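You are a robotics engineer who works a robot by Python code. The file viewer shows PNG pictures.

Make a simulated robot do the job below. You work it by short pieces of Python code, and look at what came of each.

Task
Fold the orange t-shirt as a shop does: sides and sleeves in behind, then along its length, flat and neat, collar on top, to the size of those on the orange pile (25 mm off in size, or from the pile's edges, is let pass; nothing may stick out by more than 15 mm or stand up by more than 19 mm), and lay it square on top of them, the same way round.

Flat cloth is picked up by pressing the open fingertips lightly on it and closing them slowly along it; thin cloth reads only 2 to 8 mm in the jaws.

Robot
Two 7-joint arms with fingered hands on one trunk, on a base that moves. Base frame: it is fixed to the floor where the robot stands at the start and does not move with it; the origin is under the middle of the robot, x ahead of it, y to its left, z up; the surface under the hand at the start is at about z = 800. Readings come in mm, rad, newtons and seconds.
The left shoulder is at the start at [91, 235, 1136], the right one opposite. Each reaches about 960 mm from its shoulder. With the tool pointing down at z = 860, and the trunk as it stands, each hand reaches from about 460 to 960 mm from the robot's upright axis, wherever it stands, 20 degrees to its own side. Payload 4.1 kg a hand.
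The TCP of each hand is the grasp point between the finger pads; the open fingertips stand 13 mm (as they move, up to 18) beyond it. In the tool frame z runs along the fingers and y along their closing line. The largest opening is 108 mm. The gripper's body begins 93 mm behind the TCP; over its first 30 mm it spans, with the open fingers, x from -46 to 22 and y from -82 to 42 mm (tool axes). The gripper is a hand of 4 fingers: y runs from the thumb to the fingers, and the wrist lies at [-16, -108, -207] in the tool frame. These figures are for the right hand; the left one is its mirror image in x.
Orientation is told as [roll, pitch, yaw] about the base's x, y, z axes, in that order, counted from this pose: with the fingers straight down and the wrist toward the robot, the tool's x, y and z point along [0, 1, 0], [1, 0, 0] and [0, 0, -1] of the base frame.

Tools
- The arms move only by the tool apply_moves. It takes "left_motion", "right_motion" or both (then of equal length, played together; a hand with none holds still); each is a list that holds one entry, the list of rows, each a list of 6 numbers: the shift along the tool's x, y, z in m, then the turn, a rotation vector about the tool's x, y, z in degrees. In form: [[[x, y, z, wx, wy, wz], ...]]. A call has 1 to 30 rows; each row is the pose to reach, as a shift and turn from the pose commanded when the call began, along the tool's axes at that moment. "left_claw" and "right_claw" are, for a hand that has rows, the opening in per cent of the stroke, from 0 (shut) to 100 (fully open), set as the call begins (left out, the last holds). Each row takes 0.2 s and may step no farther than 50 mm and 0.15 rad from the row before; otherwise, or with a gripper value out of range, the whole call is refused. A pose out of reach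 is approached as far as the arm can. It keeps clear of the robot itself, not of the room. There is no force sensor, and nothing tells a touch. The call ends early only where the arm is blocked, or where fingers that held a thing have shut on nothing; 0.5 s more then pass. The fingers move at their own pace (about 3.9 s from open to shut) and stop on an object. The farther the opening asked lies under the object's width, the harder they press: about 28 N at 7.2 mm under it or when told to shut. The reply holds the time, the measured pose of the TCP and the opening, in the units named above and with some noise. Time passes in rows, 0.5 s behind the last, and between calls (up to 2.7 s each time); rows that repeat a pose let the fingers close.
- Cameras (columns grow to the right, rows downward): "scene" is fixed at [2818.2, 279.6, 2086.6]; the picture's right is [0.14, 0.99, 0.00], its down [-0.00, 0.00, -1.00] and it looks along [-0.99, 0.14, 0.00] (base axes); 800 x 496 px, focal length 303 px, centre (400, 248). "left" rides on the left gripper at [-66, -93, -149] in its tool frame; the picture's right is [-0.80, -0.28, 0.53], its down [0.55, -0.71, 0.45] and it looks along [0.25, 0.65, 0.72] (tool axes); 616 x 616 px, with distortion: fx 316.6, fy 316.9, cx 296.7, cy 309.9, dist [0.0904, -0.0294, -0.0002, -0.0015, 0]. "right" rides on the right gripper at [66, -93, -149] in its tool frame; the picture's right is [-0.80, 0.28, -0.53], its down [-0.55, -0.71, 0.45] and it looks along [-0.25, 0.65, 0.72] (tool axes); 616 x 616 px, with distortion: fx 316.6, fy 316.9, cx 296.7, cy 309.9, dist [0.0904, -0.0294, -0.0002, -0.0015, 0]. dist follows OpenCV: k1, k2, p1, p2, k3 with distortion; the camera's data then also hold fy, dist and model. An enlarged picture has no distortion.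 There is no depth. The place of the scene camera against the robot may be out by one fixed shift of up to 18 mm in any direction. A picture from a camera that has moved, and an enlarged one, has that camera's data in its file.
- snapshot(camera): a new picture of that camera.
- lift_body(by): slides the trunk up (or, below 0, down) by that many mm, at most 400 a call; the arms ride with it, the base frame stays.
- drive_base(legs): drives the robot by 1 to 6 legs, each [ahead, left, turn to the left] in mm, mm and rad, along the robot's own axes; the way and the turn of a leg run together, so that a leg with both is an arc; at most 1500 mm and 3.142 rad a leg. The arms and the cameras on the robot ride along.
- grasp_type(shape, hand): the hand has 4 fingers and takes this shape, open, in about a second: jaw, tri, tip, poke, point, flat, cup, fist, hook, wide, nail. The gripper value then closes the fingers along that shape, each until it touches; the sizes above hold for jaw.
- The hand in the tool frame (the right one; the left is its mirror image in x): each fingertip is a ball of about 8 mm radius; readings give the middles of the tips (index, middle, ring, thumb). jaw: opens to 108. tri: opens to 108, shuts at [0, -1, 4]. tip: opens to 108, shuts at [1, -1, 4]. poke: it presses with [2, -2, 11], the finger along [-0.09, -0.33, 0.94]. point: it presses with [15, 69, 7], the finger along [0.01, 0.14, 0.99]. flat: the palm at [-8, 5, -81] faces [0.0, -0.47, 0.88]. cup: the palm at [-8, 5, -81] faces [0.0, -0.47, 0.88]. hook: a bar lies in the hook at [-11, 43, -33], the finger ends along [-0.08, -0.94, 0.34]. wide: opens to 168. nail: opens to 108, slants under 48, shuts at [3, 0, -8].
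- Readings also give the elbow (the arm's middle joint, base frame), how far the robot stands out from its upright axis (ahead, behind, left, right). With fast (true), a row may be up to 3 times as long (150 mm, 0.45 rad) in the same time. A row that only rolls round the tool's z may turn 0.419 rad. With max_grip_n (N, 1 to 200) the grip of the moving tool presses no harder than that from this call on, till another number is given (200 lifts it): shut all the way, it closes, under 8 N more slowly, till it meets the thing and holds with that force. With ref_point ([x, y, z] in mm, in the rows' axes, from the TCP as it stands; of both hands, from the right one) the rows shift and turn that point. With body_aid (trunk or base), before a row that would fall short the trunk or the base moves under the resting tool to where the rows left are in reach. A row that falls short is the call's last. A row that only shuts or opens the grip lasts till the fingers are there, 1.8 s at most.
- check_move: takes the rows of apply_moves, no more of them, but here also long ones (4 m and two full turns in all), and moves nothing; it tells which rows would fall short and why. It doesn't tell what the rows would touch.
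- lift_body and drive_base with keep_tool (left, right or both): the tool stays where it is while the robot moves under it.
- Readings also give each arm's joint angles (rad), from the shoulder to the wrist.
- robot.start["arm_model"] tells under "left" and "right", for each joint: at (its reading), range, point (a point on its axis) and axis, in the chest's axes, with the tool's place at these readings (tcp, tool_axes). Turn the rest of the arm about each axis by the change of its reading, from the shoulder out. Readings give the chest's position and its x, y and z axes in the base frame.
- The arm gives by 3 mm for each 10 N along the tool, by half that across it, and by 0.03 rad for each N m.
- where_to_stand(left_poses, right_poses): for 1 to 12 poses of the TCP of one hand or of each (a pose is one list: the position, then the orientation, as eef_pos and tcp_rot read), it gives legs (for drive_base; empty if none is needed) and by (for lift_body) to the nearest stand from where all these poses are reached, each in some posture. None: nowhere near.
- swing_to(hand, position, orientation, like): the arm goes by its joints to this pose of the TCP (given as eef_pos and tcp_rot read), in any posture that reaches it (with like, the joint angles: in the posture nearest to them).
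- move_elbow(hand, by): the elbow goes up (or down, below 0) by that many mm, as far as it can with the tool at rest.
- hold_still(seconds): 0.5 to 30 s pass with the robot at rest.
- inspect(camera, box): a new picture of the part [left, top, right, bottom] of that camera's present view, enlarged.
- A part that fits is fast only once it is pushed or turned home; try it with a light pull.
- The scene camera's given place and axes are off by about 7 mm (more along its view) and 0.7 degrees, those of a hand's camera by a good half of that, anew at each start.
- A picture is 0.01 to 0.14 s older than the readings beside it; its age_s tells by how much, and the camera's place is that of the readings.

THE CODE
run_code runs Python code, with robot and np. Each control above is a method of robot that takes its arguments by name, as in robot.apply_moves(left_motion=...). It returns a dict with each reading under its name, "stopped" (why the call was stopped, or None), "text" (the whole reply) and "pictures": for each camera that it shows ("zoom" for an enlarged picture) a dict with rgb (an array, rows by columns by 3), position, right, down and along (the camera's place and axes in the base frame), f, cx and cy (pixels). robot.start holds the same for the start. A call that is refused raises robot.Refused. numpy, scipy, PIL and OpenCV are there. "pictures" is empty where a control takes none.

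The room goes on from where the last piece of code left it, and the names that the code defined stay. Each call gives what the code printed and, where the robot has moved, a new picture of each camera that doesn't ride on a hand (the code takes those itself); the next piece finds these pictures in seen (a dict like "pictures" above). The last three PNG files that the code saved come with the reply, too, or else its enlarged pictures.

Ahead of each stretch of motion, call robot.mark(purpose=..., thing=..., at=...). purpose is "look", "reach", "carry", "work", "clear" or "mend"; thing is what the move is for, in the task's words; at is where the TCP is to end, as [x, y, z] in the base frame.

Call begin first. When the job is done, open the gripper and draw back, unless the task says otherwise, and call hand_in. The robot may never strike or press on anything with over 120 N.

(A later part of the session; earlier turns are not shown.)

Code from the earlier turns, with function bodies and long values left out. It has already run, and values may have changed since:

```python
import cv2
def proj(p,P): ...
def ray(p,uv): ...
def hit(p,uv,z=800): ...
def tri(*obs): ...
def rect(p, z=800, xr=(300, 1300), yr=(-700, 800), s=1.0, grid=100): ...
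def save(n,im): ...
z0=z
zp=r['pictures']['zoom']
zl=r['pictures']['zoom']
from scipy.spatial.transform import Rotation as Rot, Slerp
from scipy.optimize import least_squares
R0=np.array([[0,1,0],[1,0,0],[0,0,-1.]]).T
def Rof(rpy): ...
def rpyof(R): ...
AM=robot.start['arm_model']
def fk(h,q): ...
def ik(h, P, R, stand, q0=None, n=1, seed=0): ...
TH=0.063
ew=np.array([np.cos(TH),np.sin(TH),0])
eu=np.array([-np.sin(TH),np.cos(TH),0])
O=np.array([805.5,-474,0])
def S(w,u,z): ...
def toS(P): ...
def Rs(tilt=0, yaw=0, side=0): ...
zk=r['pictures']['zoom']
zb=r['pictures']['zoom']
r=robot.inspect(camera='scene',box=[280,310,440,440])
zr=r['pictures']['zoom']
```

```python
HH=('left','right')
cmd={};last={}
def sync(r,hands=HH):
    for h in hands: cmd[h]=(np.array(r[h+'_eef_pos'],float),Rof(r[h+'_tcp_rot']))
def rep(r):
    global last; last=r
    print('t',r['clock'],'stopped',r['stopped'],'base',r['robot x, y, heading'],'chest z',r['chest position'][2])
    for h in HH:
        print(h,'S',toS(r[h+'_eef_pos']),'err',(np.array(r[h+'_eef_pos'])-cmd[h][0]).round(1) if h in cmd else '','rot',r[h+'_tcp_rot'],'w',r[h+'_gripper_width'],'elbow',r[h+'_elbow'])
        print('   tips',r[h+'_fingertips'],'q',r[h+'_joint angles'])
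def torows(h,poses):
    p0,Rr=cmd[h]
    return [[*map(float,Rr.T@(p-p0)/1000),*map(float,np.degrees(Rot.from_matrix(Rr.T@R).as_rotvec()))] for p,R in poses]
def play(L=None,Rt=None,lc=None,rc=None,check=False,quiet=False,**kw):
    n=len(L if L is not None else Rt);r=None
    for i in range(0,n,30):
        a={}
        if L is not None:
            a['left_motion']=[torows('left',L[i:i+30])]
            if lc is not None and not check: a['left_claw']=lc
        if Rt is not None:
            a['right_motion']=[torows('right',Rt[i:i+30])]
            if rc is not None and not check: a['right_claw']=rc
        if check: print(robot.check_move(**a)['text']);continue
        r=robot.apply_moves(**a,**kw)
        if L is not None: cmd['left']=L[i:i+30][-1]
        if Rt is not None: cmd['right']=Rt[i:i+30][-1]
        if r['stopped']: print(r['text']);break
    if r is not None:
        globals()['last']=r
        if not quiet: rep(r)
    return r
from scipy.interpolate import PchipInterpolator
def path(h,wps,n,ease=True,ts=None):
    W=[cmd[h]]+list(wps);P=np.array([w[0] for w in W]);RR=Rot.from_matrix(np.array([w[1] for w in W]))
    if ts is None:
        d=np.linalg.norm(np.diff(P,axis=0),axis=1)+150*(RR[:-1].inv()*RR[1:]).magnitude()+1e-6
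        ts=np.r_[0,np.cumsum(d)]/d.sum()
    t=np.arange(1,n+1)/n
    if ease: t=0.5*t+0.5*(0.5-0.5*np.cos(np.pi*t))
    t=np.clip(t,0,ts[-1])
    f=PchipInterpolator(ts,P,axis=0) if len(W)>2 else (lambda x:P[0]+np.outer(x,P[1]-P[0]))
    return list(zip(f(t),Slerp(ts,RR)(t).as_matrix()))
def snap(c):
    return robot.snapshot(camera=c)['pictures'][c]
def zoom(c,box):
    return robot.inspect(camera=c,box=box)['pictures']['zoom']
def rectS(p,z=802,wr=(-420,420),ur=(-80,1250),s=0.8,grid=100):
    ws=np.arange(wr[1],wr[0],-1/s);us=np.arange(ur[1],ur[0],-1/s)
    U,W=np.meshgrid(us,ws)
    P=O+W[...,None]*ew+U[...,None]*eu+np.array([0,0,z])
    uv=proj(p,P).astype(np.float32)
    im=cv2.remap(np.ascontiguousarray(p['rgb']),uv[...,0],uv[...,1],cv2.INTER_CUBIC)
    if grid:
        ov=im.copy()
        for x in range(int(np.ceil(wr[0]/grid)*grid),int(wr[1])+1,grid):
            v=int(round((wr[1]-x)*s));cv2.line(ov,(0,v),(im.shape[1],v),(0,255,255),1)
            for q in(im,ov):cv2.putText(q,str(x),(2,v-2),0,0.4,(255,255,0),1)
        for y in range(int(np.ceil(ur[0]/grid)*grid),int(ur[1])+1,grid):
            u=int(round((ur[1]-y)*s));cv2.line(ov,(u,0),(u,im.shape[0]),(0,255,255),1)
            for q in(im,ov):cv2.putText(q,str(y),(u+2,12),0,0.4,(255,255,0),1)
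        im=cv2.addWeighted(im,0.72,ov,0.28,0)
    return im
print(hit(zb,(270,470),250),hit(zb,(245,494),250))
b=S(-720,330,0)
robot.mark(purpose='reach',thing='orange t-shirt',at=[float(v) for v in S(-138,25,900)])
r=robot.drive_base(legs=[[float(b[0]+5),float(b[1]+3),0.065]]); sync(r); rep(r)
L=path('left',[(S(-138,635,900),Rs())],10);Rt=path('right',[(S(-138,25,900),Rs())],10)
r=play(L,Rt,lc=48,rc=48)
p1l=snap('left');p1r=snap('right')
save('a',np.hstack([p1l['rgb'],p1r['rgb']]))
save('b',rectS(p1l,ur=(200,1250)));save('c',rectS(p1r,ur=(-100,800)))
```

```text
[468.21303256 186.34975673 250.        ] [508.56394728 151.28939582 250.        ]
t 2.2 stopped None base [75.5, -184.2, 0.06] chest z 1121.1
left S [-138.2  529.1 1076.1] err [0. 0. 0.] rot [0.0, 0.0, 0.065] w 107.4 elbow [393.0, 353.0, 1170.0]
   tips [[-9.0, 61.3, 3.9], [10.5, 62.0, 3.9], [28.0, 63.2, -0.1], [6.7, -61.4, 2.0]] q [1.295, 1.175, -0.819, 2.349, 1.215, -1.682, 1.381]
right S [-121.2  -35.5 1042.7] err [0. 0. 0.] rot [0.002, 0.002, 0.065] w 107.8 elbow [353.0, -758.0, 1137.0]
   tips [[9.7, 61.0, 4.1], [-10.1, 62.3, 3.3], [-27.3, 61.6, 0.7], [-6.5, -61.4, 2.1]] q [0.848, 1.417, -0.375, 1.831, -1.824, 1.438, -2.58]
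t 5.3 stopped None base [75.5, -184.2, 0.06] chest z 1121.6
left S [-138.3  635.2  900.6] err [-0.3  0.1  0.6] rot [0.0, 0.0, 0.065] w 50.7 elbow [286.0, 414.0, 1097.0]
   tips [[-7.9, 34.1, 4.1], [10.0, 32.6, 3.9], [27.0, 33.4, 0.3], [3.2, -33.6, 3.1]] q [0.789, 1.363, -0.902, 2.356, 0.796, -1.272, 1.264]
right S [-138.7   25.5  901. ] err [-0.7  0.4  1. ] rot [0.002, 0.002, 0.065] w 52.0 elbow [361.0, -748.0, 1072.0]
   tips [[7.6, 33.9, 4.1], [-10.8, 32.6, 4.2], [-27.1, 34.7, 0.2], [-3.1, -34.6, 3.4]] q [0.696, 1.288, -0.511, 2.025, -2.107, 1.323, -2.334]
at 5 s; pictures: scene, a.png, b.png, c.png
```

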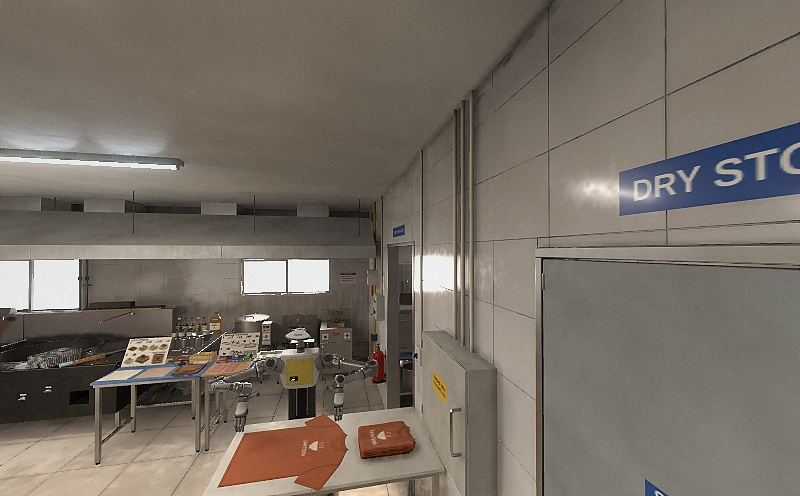

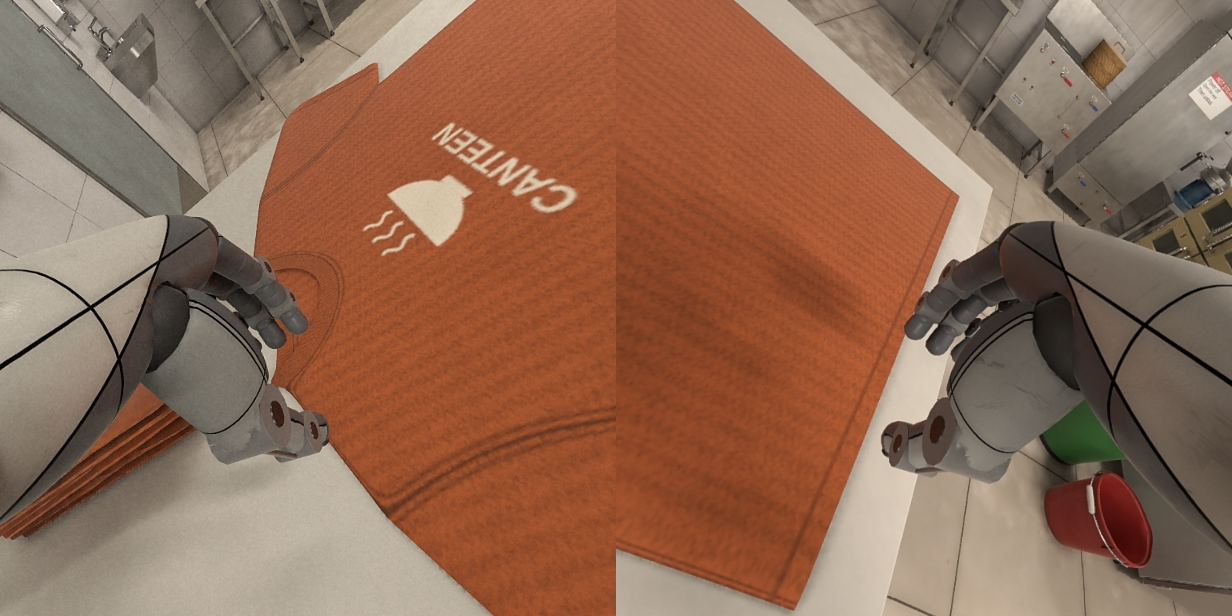

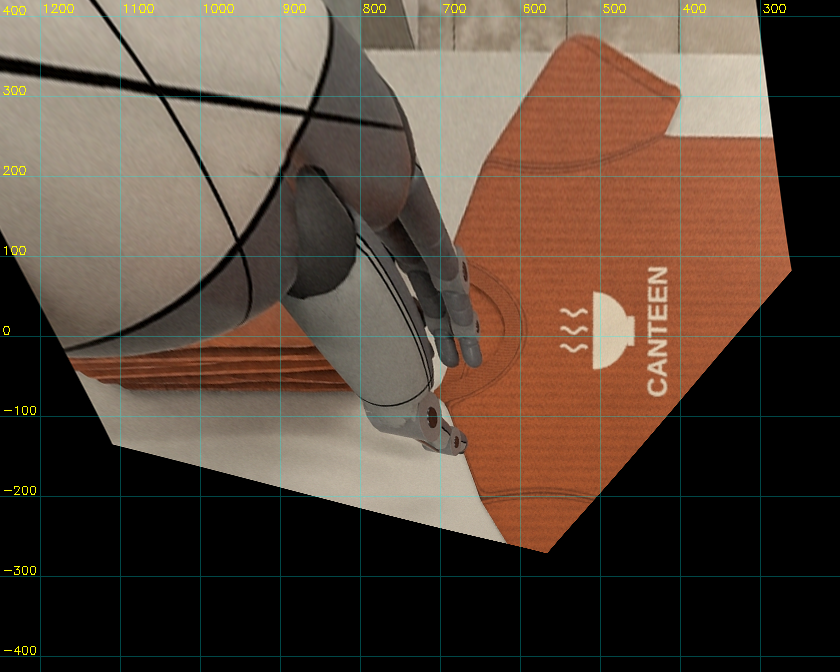

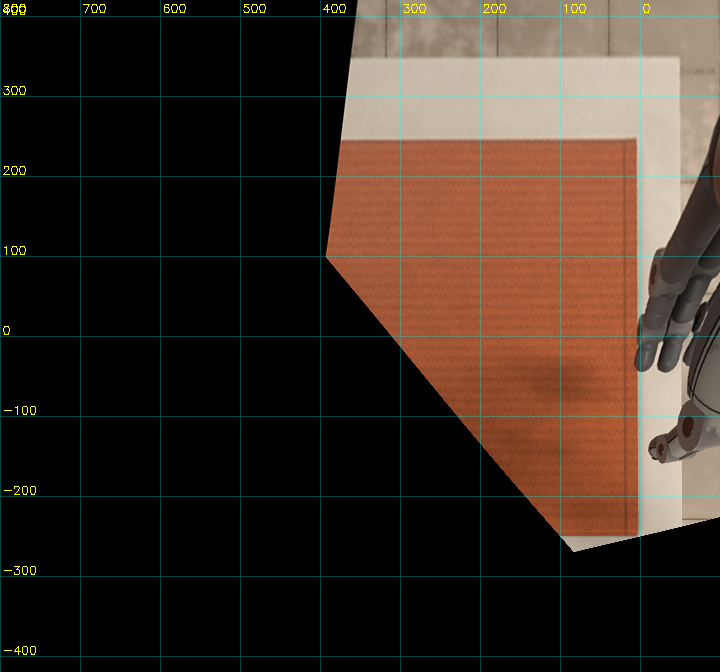

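```python
print('bottom far',toS(hit(zp,(178,433),800)),toS(hit(zp,(607,379),800)))
print('bottom near',toS(hit(zl,(157,566),801)),toS(hit(zl,(500,357),801)))
for n,X in dict(cn=[726.5,646.7,844.6],cf=[873.8,661.7,844],sh=[668.3,608.2,855.4],fo=[691.3,296.2,855.2]).items(): print(n,toS(np.array(X)))
print('hem',toS(tri((p0right,(329,246)),(p1r,(343,197)))[0]),toS(tri((p0right,(251,513)),(p1r,(179,610)))[0]))
print('shoulder seam',toS(tri((p0left,(455,444)),(p1l,(389,517)))[0]),tri((p0left,(455,444)),(p1l,(389,517)))[1])
q=zoom('left',[0,380,200,580]);save('a',q['rgb']);zl2=q
save('b',rectS(zp,z=853,wr=(-130,300),ur=(720,1200),s=1.8,grid=50))
save('c',rectS(z0,z=803))
```

```text
bottom far [185.6 785.5 800. ] [ 192.  1078.4  800. ]
bottom near [ -61.8 1108.5  801. ] [-74. 820. 801.]
cn [  -8.3 1123.5  844.6]
cf [ 139.7 1129.1  844. ]
sh [ -68.8 1088.7  855.4]
fo [-65.5 775.9 855.2]
hem [245.    5.1 801.2] [-2.481e+02  5.000e-01  7.864e+02]
shoulder seam [-206.2  647.7  802.1] [0.7, 0.7]
at 5 s; pictures: a.png, b.png, c.png
```

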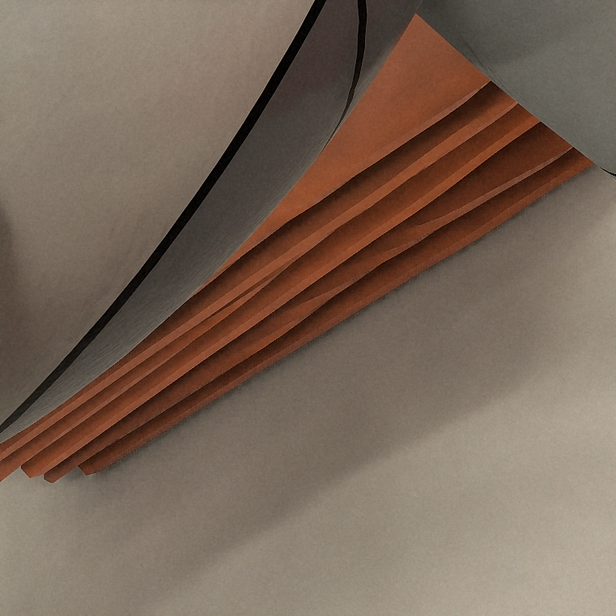

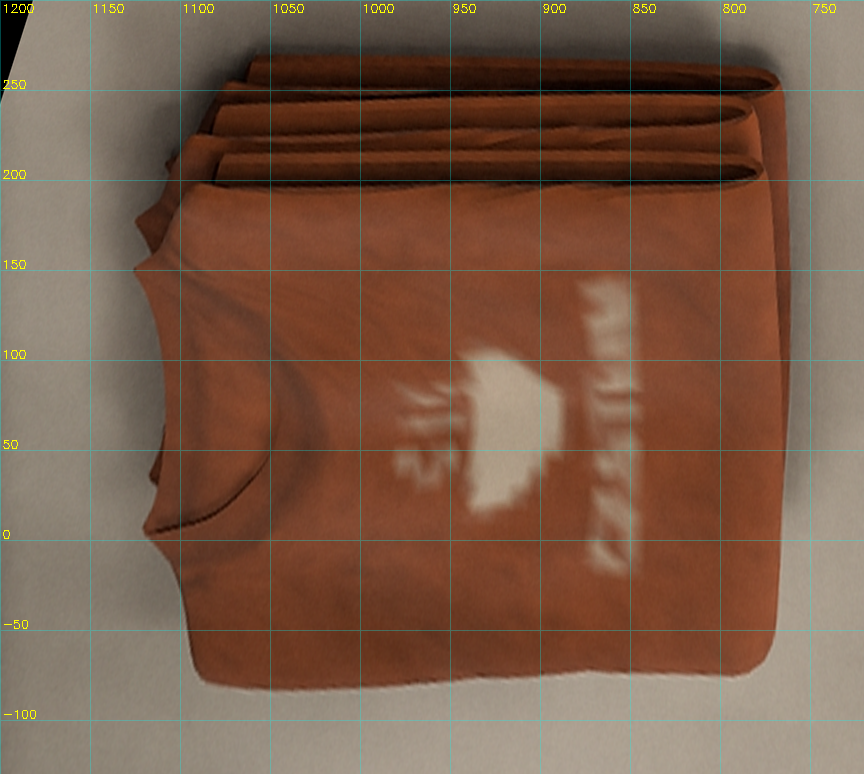

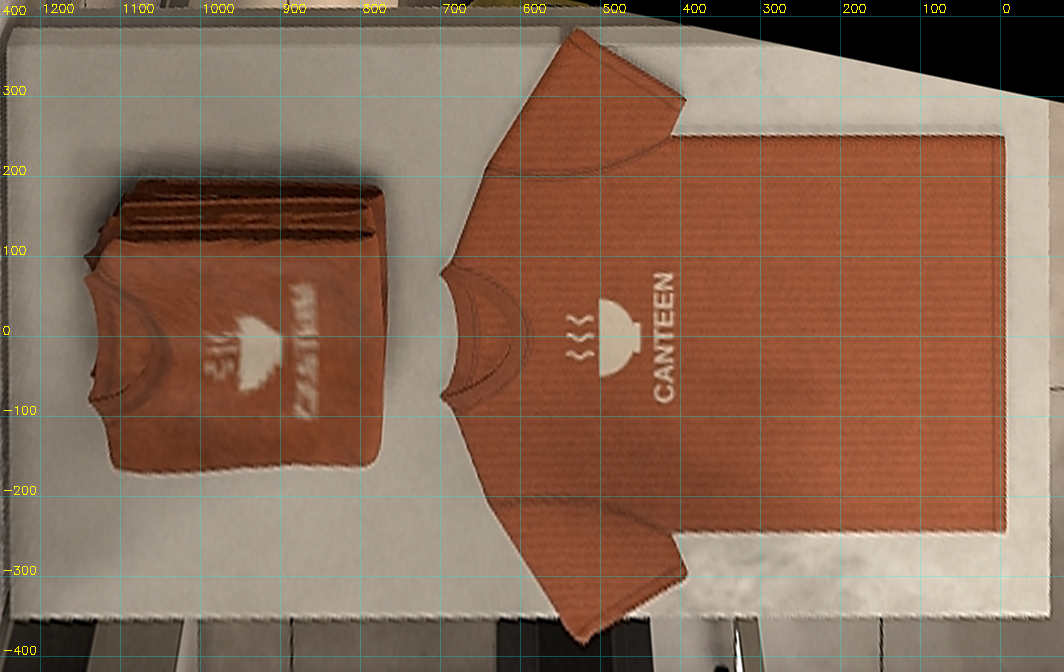

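```python
robot.mark(purpose='reach',thing='orange t-shirt, near side fold line',at=[float(v) for v in S(-135,30,812)])
L=path('left',[(S(-134,638,814),Rs())],6);Rt=path('right',[(S(-135,30,814),Rs())],6)
r=play(L,Rt)
L=path('left',[(S(-134,638,811),Rs())],1);Rt=path('right',[(S(-135,30,811),Rs())],1)
r=play(L,Rt)
p2l=snap('left');p2r=snap('right')
save('a',np.hstack([p2l['rgb'],p2r['rgb']]))
```

```text
t 7.1 stopped None base [75.5, -184.2, 0.06] chest z 1121.0
left S [-135.   638.3  815.3] err [-1.   0.2  1.3] rot [0.0, 0.0, 0.063] w 50.7 elbow [280.0, 407.0, 1042.0]
   tips [[-7.9, 34.1, 4.1], [10.0, 32.6, 3.9], [27.0, 33.4, 0.3], [3.2, -33.6, 3.1]] q [0.644, 1.267, -0.969, 2.262, 0.578, -1.185, 1.271]
right S [-135.8   30.   815.1] err [-0.8 -0.   1.1] rot [0.002, 0.002, 0.065] w 52.0 elbow [355.0, -741.0, 1025.0]
   tips [[7.6, 33.9, 4.1], [-10.8, 32.6, 4.2], [-27.1, 34.7, 0.2], [-3.1, -34.6, 3.4]] q [0.588, 1.203, -0.579, 1.99, -2.276, 1.218, -2.313]
t 7.8 stopped None base [75.5, -184.2, 0.06] chest z 1121.1
left S [-135.   638.2  814.4] err [-1.   0.1  3.4] rot [0.0, -0.005, 0.063] w 51.7 elbow [280.0, 407.0, 1040.0]
   tips [[-7.9, 34.1, 4.1], [10.0, 32.6, 3.9], [27.0, 33.4, 0.3], [3.2, -33.6, 3.1]] q [0.639, 1.264, -0.969, 2.26, 0.569, -1.182, 1.272]
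right S [-135.9   30.1  814.2] err [-0.9  0.1  3.2] rot [0.0, -0.003, 0.065] w 52.4 elbow [355.0, -740.0, 1024.0]
   tips [[7.6, 33.9, 4.1], [-9.7, 33.9, 4.3], [-27.1, 34.7, 0.2], [-3.1, -34.6, 3.4]] q [0.586, 1.201, -0.581, 1.99, -2.283, 1.215, -2.311]
at 8 s; pictures: scene, a.png
```

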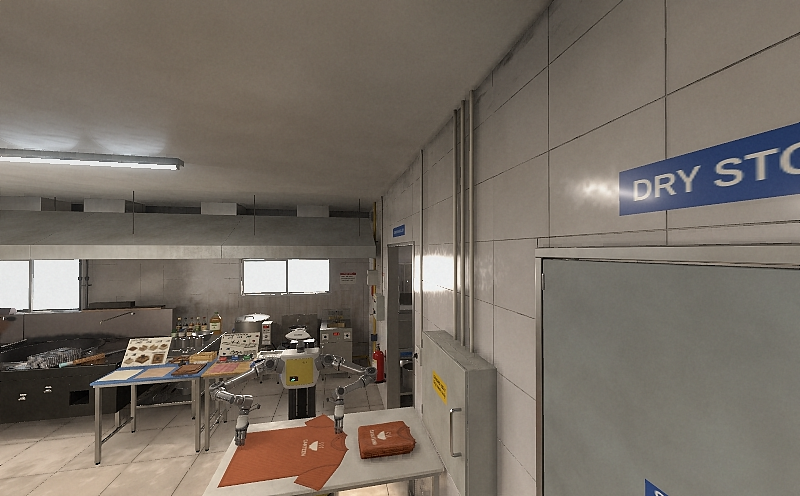

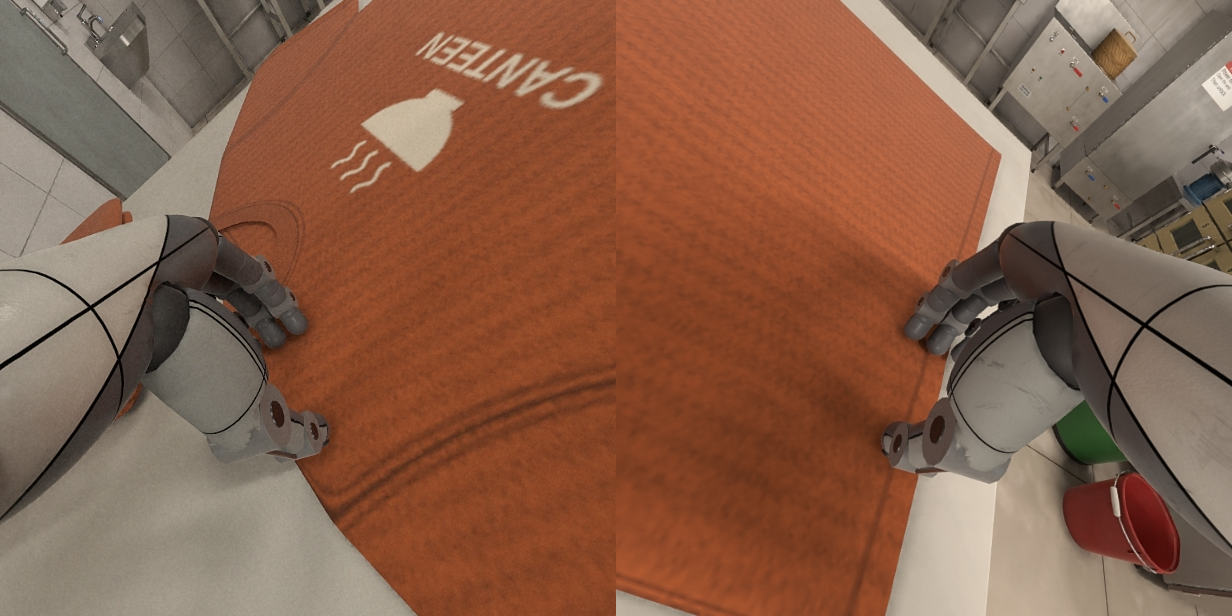

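```python
robot.mark(purpose='work',thing='orange t-shirt, pinch the near fold line',at=[float(v) for v in S(-135,30,811)])
r=play([cmd['left']]*2,[cmd['right']]*2,lc=0,rc=0)
def look(tag=None,box=(200,370,460,496)):
    global pl,pr,ps
    pl=snap('left');pr=snap('right');ps=zoom('scene',list(box))
    save('a',np.hstack([pl['rgb'],pr['rgb']]));save('b',ps['rgb'])
look()
```

```text
t 11.6 stopped None base [75.4, -184.1, 0.06] chest z 1121.0
left S [-134.7  638.2  814.9] err [-0.7  0.2  3.9] rot [0.0, -0.003, 0.065] w 0.0 elbow [280.0, 407.0, 1041.0]
   tips [[-8.8, 5.1, 4.9], [7.6, 6.0, 3.9], [27.2, 0.5, 1.5], [-0.4, -10.6, 3.9]] q [0.642, 1.264, -0.969, 2.257, 0.574, -1.183, 1.271]
right S [-136.3   30.6  814.9] err [-1.4  0.6  3.9] rot [0.002, 0.002, 0.065] w 0.0 elbow [356.0, -740.0, 1024.0]
   tips [[9.1, 3.3, 5.4], [-12.1, 4.9, 4.2], [-26.9, 1.1, 0.0], [0.1, -10.2, 4.0]] q [0.588, 1.199, -0.581, 1.988, -2.276, 1.218, -2.313]
at 12 s; pictures: scene, a.png, b.png
```

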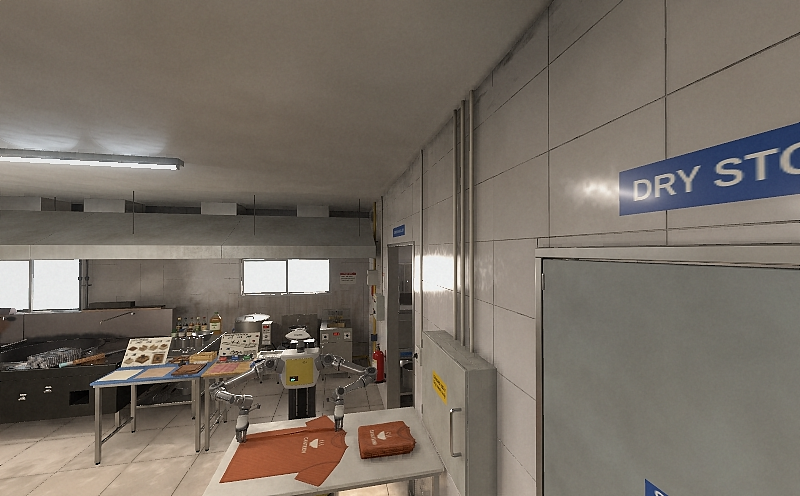

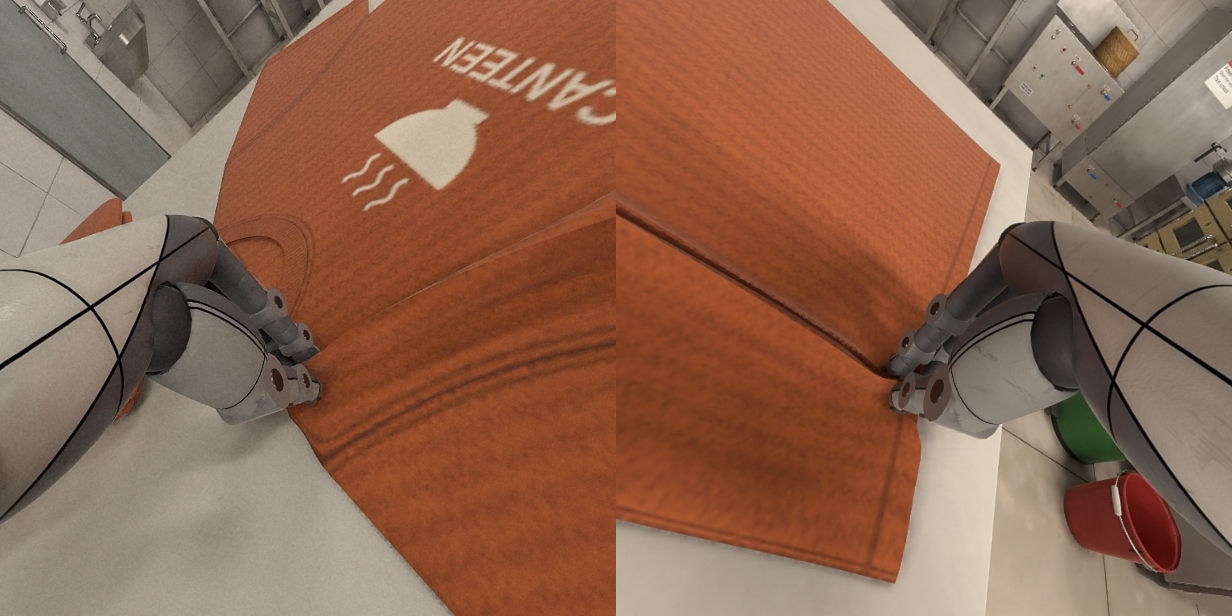

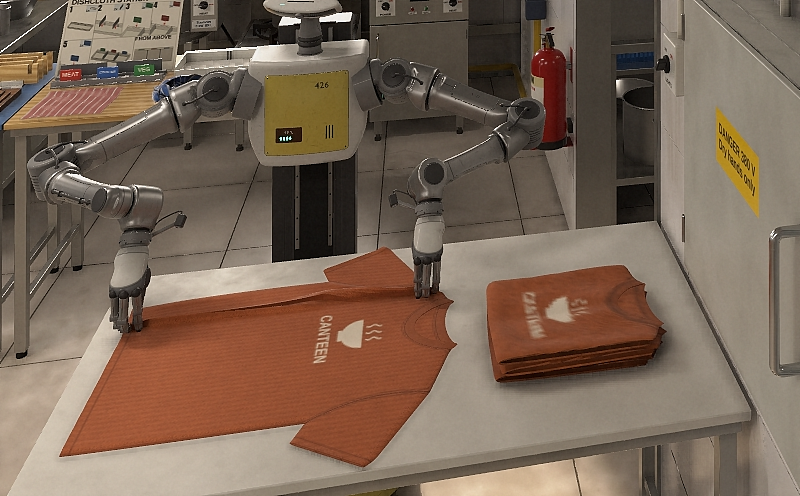

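```python
save('c',rectS(ps,z=803))
robot.mark(purpose='work',thing='orange t-shirt, fold the near side and sleeve behind',at=[float(v) for v in S(-85,28,900)])
L=path('left',[(S(-125,640,845),Rs()),(S(-85,641,900),Rs())],6);Rt=path('right',[(S(-126,28,845),Rs()),(S(-86,27,900),Rs())],6)
r=play(L,Rt)
look()
```

```text
t 13.4 stopped None base [75.4, -184.2, 0.06] chest z 1120.3
left S [-85.6 641.1 901.2] err [-0.6  0.   1.2] rot [0.0, 0.002, 0.065] w 0.0 elbow [315.0, 401.0, 1087.0]
   tips [[-8.8, 5.1, 4.9], [7.6, 6.0, 3.9], [27.2, 0.5, 1.5], [-1.2, -11.2, 3.8]] q [0.86, 1.286, -0.918, 2.19, 0.843, -1.25, 1.168]
right S [-86.7  27.2 900.9] err [-0.7  0.2  0.9] rot [0.002, 0.004, 0.063] w 0.0 elbow [393.0, -725.0, 1056.0]
   tips [[10.0, 3.5, 5.4], [-10.7, 4.4, 4.7], [-26.9, 1.1, 0.0], [0.7, -10.6, 4.1]] q [0.773, 1.187, -0.536, 1.859, -2.128, 1.333, -2.431]
at 14 s; pictures: scene, c.png, a.png, b.png
```

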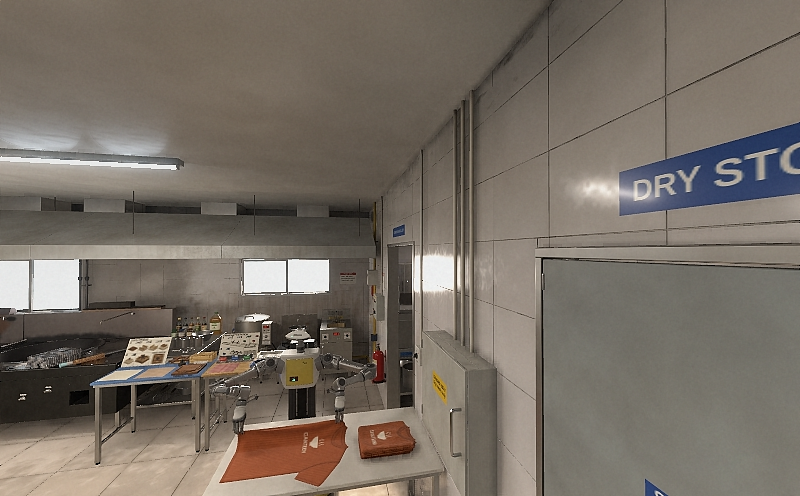

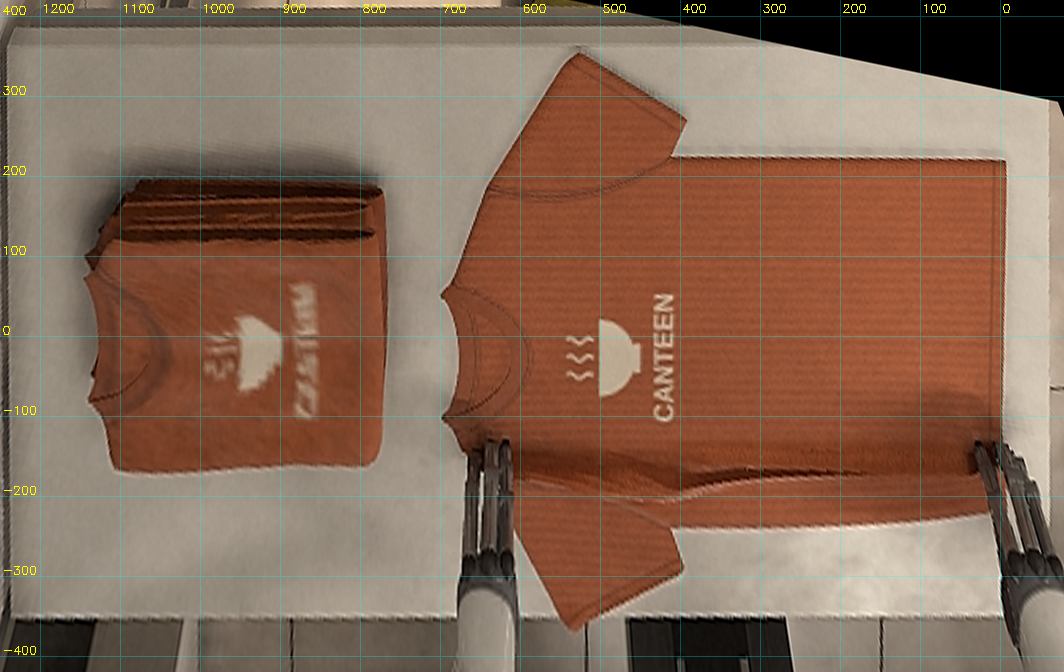

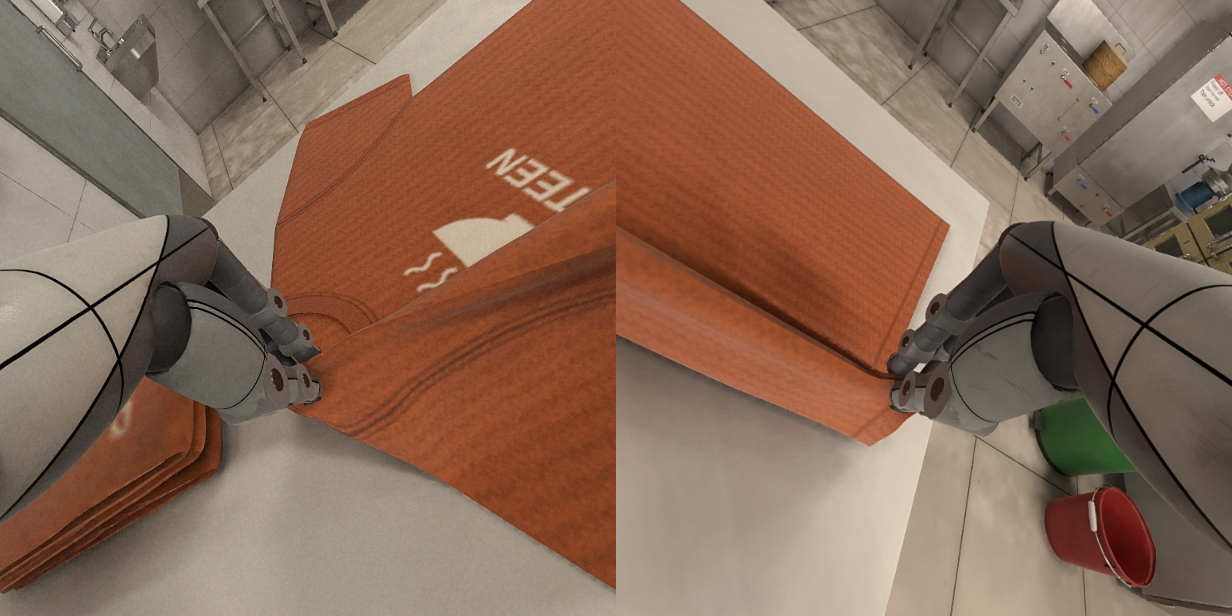

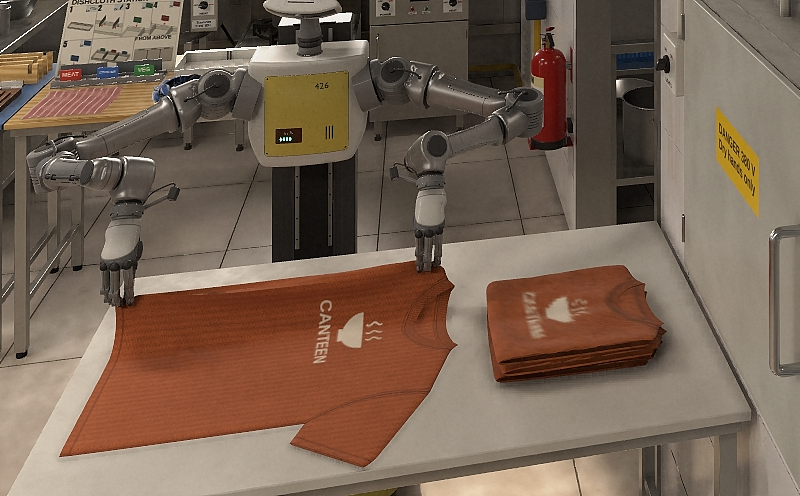

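```python
robot.mark(purpose='work',thing='orange t-shirt, fold the near side and sleeve behind',at=[float(v) for v in S(55,27,1058)])
L=path('left',[(S(55,642,1058),Rs())],9);Rt=path('right',[(S(54,26,1058),Rs())],9)
r=play(L,Rt)
look()
```

```text
t 16.7 stopped None base [75.4, -184.2, 0.06] chest z 1120.3
left S [  54.6  642.6 1058.9] err [-0.5  0.6  0.9] rot [0.0, 0.0, 0.065] w 0.0 elbow [419.0, 331.0, 1153.0]
   tips [[-8.8, 5.1, 4.9], [7.6, 6.0, 3.9], [27.2, 0.5, 1.5], [-1.2, -11.2, 3.8]] q [1.295, 1.082, -0.901, 1.642, 1.141, -1.384, 0.815]
right S [  53.6   26.5 1059.3] err [-0.5  0.5  1.3] rot [0.0, -0.002, 0.063] w 0.0 elbow [494.0, -637.0, 1130.0]
   tips [[10.0, 3.5, 5.4], [-10.7, 4.4, 4.7], [-26.9, 1.1, 0.0], [0.7, -10.6, 4.1]] q [1.234, 0.991, -0.571, 1.26, -2.072, 1.473, -2.77]
at 17 s; pictures: scene, a.png, b.png
```

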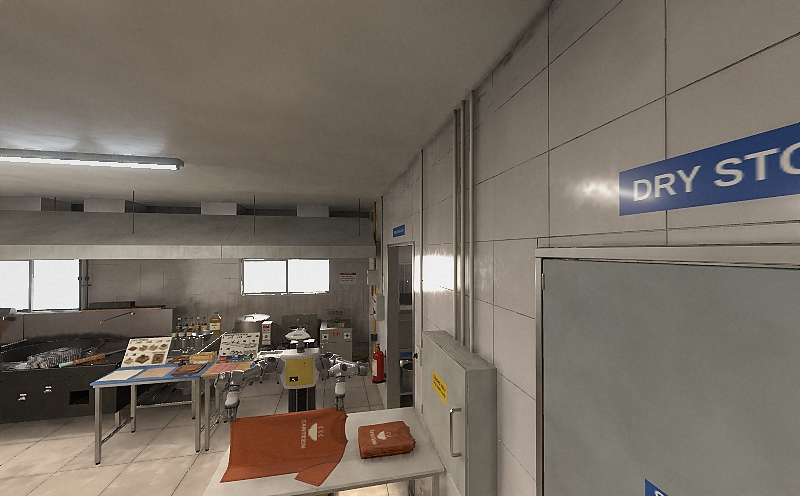

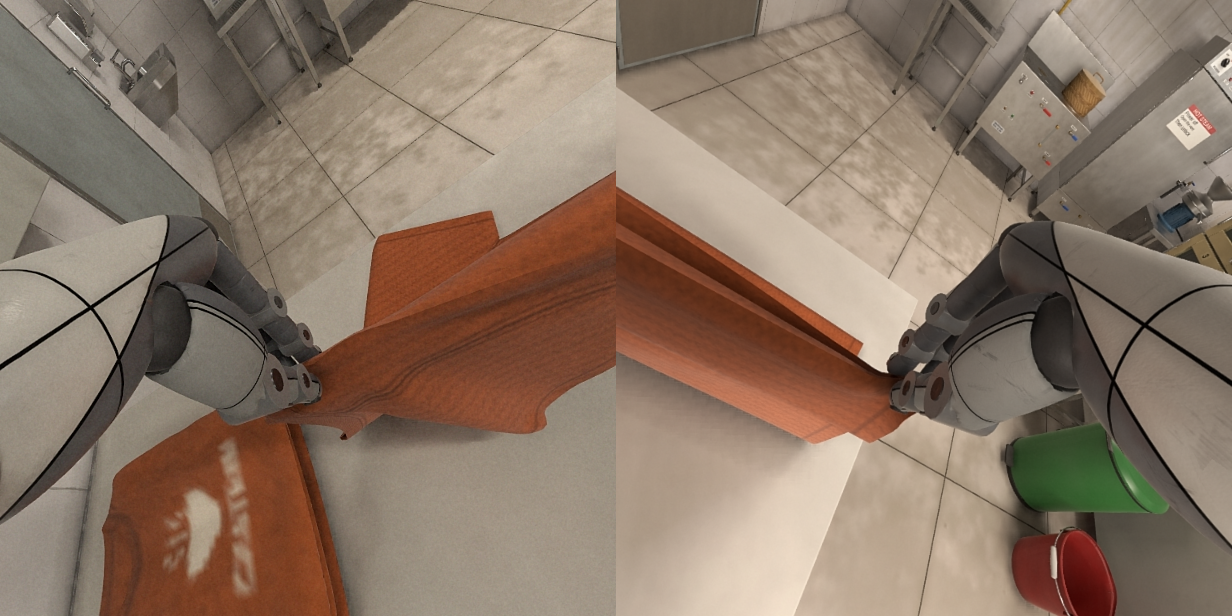

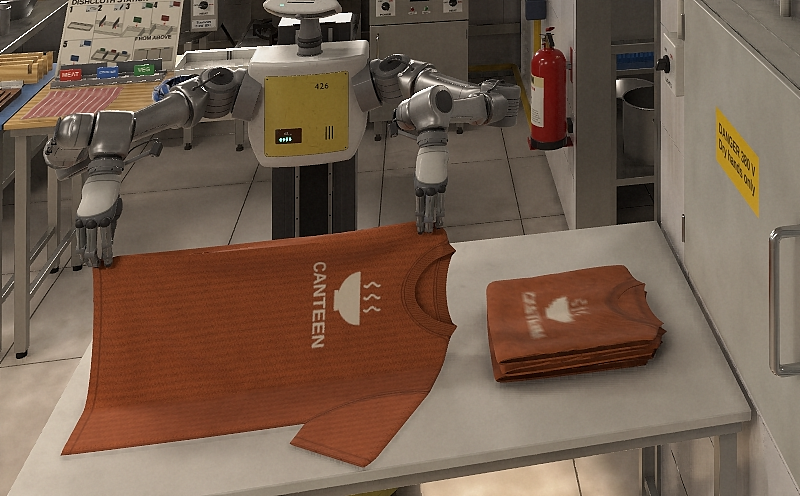

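```python
p3l=pl
for zz in (800,820,840,860): print(zz,toS(hit(pl,(535,432),zz)),toS(hit(pl,(381,414),zz)))
save('a',zoom('left',[416,300,616,500])['rgb'])
save('b',rectS(pl,z=850,wr=(-150,300),ur=(720,1200),s=1.8,grid=50))
```

```text
800 [ 20.  535.8 800. ] [100.8 664.1 800. ]
820 [ 17.1 537.8 820. ] [ 93.9 659.8 820. ]
840 [ 14.2 539.7 840. ] [ 87.1 655.4 840. ]
860 [ 11.4 541.7 860. ] [ 80.3 651.1 860. ]
at 18 s; pictures: a.png, b.png
```

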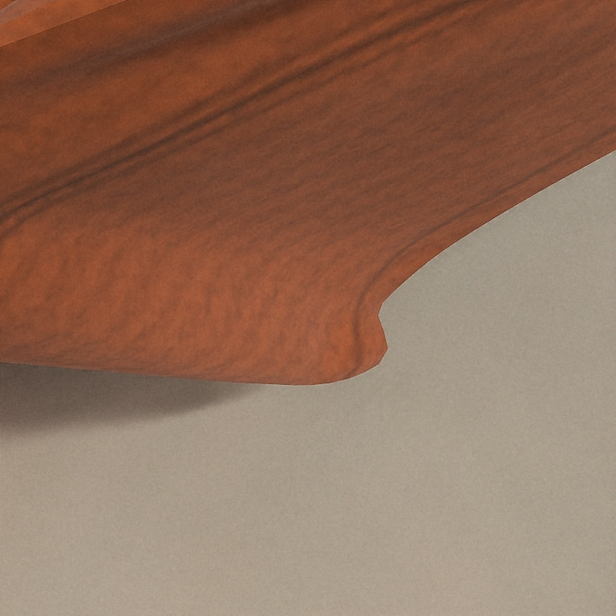

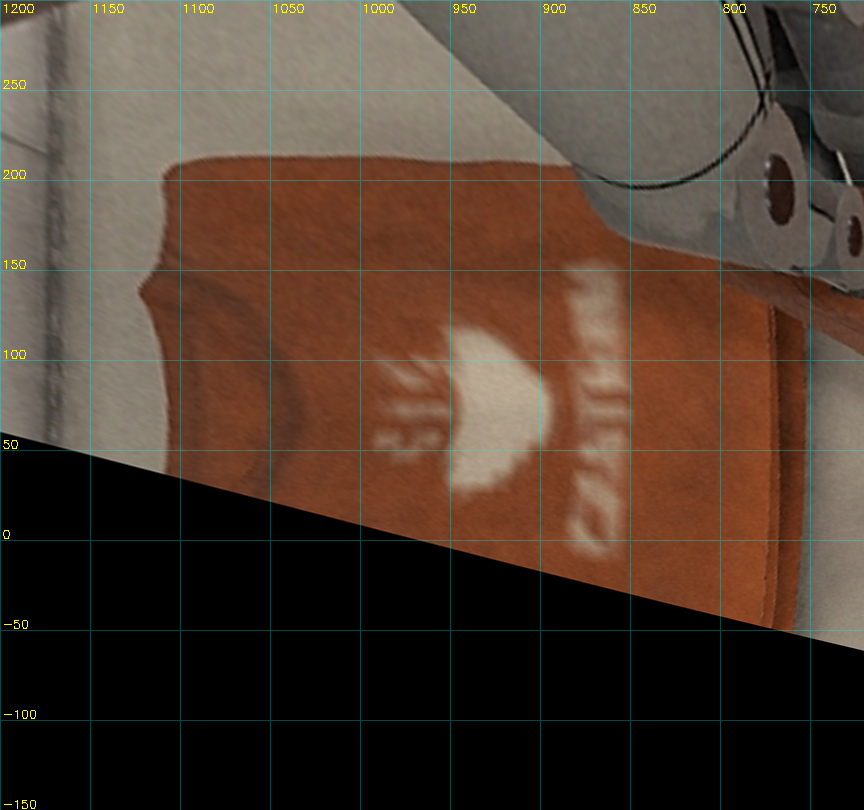

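```python
robot.mark(purpose='work',thing='orange t-shirt, fold the near side and sleeve behind',at=[float(v) for v in S(62,26,1090)])
L=path('left',[(S(63,643,1090),Rs())],3);Rt=path('right',[(S(62,25,1090),Rs())],3)
r=play(L,Rt)
look()
save('c',zoom('left',[380,300,616,536])['rgb'])
```

```text
t 19.2 stopped None base [75.5, -184.2, 0.06] chest z 1120.2
left S [  62.3  642.5 1090.7] err [-0.7 -0.6  0.7] rot [0.0, 0.0, 0.065] w 0.0 elbow [428.0, 321.0, 1169.0]
   tips [[-8.8, 5.1, 4.9], [7.6, 6.0, 3.9], [27.2, 0.5, 1.5], [-1.2, -11.2, 3.8]] q [1.356, 1.063, -0.888, 1.578, 1.173, -1.424, 0.771]
right S [  61.4   25.7 1090.3] err [-0.6  0.6  0.3] rot [0.0, -0.002, 0.063] w 0.0 elbow [501.0, -627.0, 1150.0]
   tips [[10.0, 3.5, 5.4], [-10.7, 4.4, 4.7], [-26.9, 1.1, 0.0], [0.7, -10.6, 4.1]] q [1.306, 0.979, -0.578, 1.189, -2.063, 1.501, -2.808]
at 20 s; pictures: scene, a.png, b.png, c.png
```

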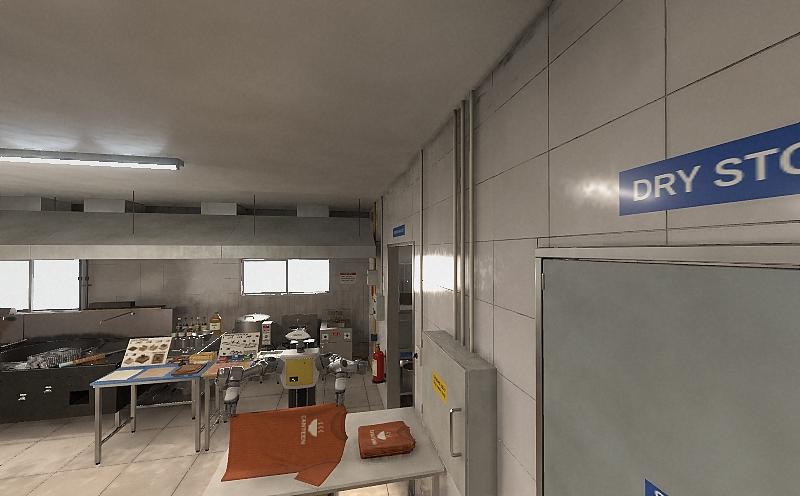

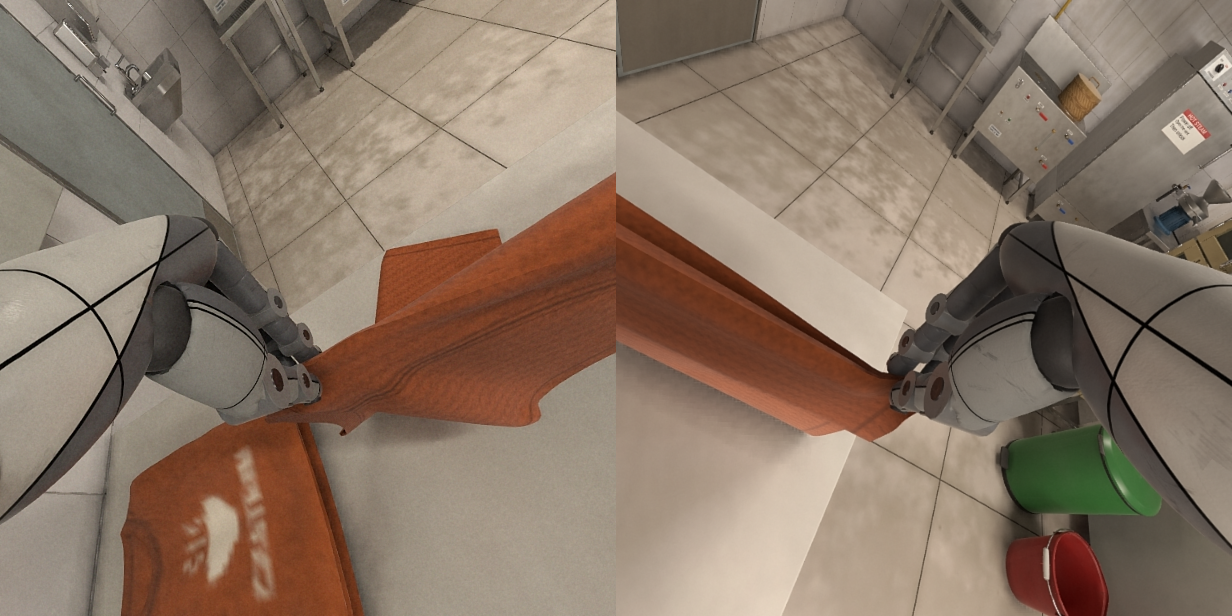

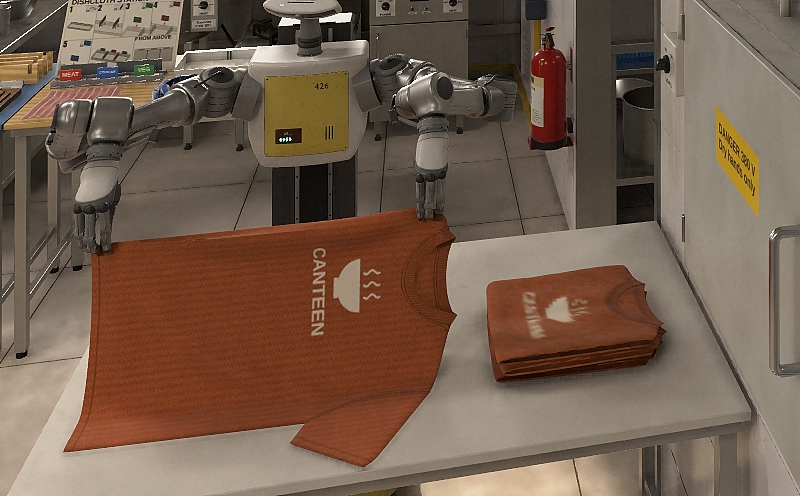

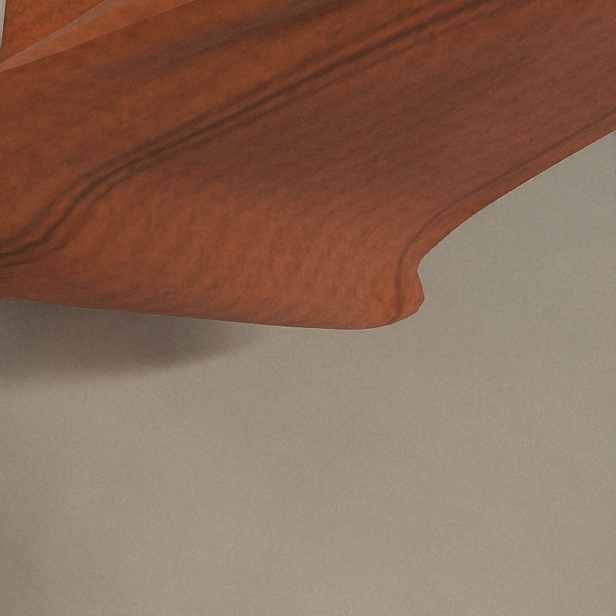

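```python
def both(wps,n,uL,uR,ease=True):
    return path('left',[(S(w,uL,z),Rs(t)) for w,z,t in wps],n,ease),path('right',[(S(w,uR,z),Rs(t)) for w,z,t in wps],n,ease)
wps=[(20,1048,0),(-60,985,5),(-150,895,15),(-215,826,25)]
L,Rt=both(wps,20,643,25)
play(L,Rt,check=True)
robot.mark(purpose='work',thing='orange t-shirt, fold the near side and sleeve behind',at=[float(v) for v in S(-215,25,826)])
L1,R1=L,Rt
r=play(L1[:11],R1[:11])
look()
```

```text
every row is in reach
left fingertips at the last pose, as now bent (base frame): [[557.0, 146.0, 824.0], [556.0, 163.0, 825.0], [549.0, 182.0, 826.0], [541.0, 153.0, 818.0]]
right fingertips at the last pose, as now bent (base frame): [[594.0, -452.0, 824.0], [596.0, -473.0, 824.0], [591.0, -489.0, 827.0], [580.0, -462.0, 818.0]]
t 22.6 stopped None base [75.5, -184.2, 0.06] chest z 1121.8
left S [-108.9  643.   939.6] err [-1.4 -0.1  0.4] rot [0.004, -0.18, 0.063] w 0.0 elbow [278.0, 417.0, 1099.0]
   tips [[-8.8, 5.1, 4.9], [7.9, 6.1, 5.0], [27.2, 0.5, 1.5], [-1.2, -11.2, 3.8]] q [0.761, 1.381, -0.852, 2.349, 0.646, -1.213, 1.286]
right S [-109.2   25.4  939.6] err [-1.5  0.3  0.6] rot [0.0, -0.178, 0.061] w 0.0 elbow [360.0, -750.0, 1075.0]
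   tips [[10.0, 5.1, 5.1], [-10.7, 4.4, 4.7], [-26.9, 1.1, 0.0], [0.7, -10.6, 4.1]] q [0.696, 1.292, -0.445, 2.058, -2.211, 1.267, -2.3]
at 23 s; pictures: scene, a.png, b.png
```

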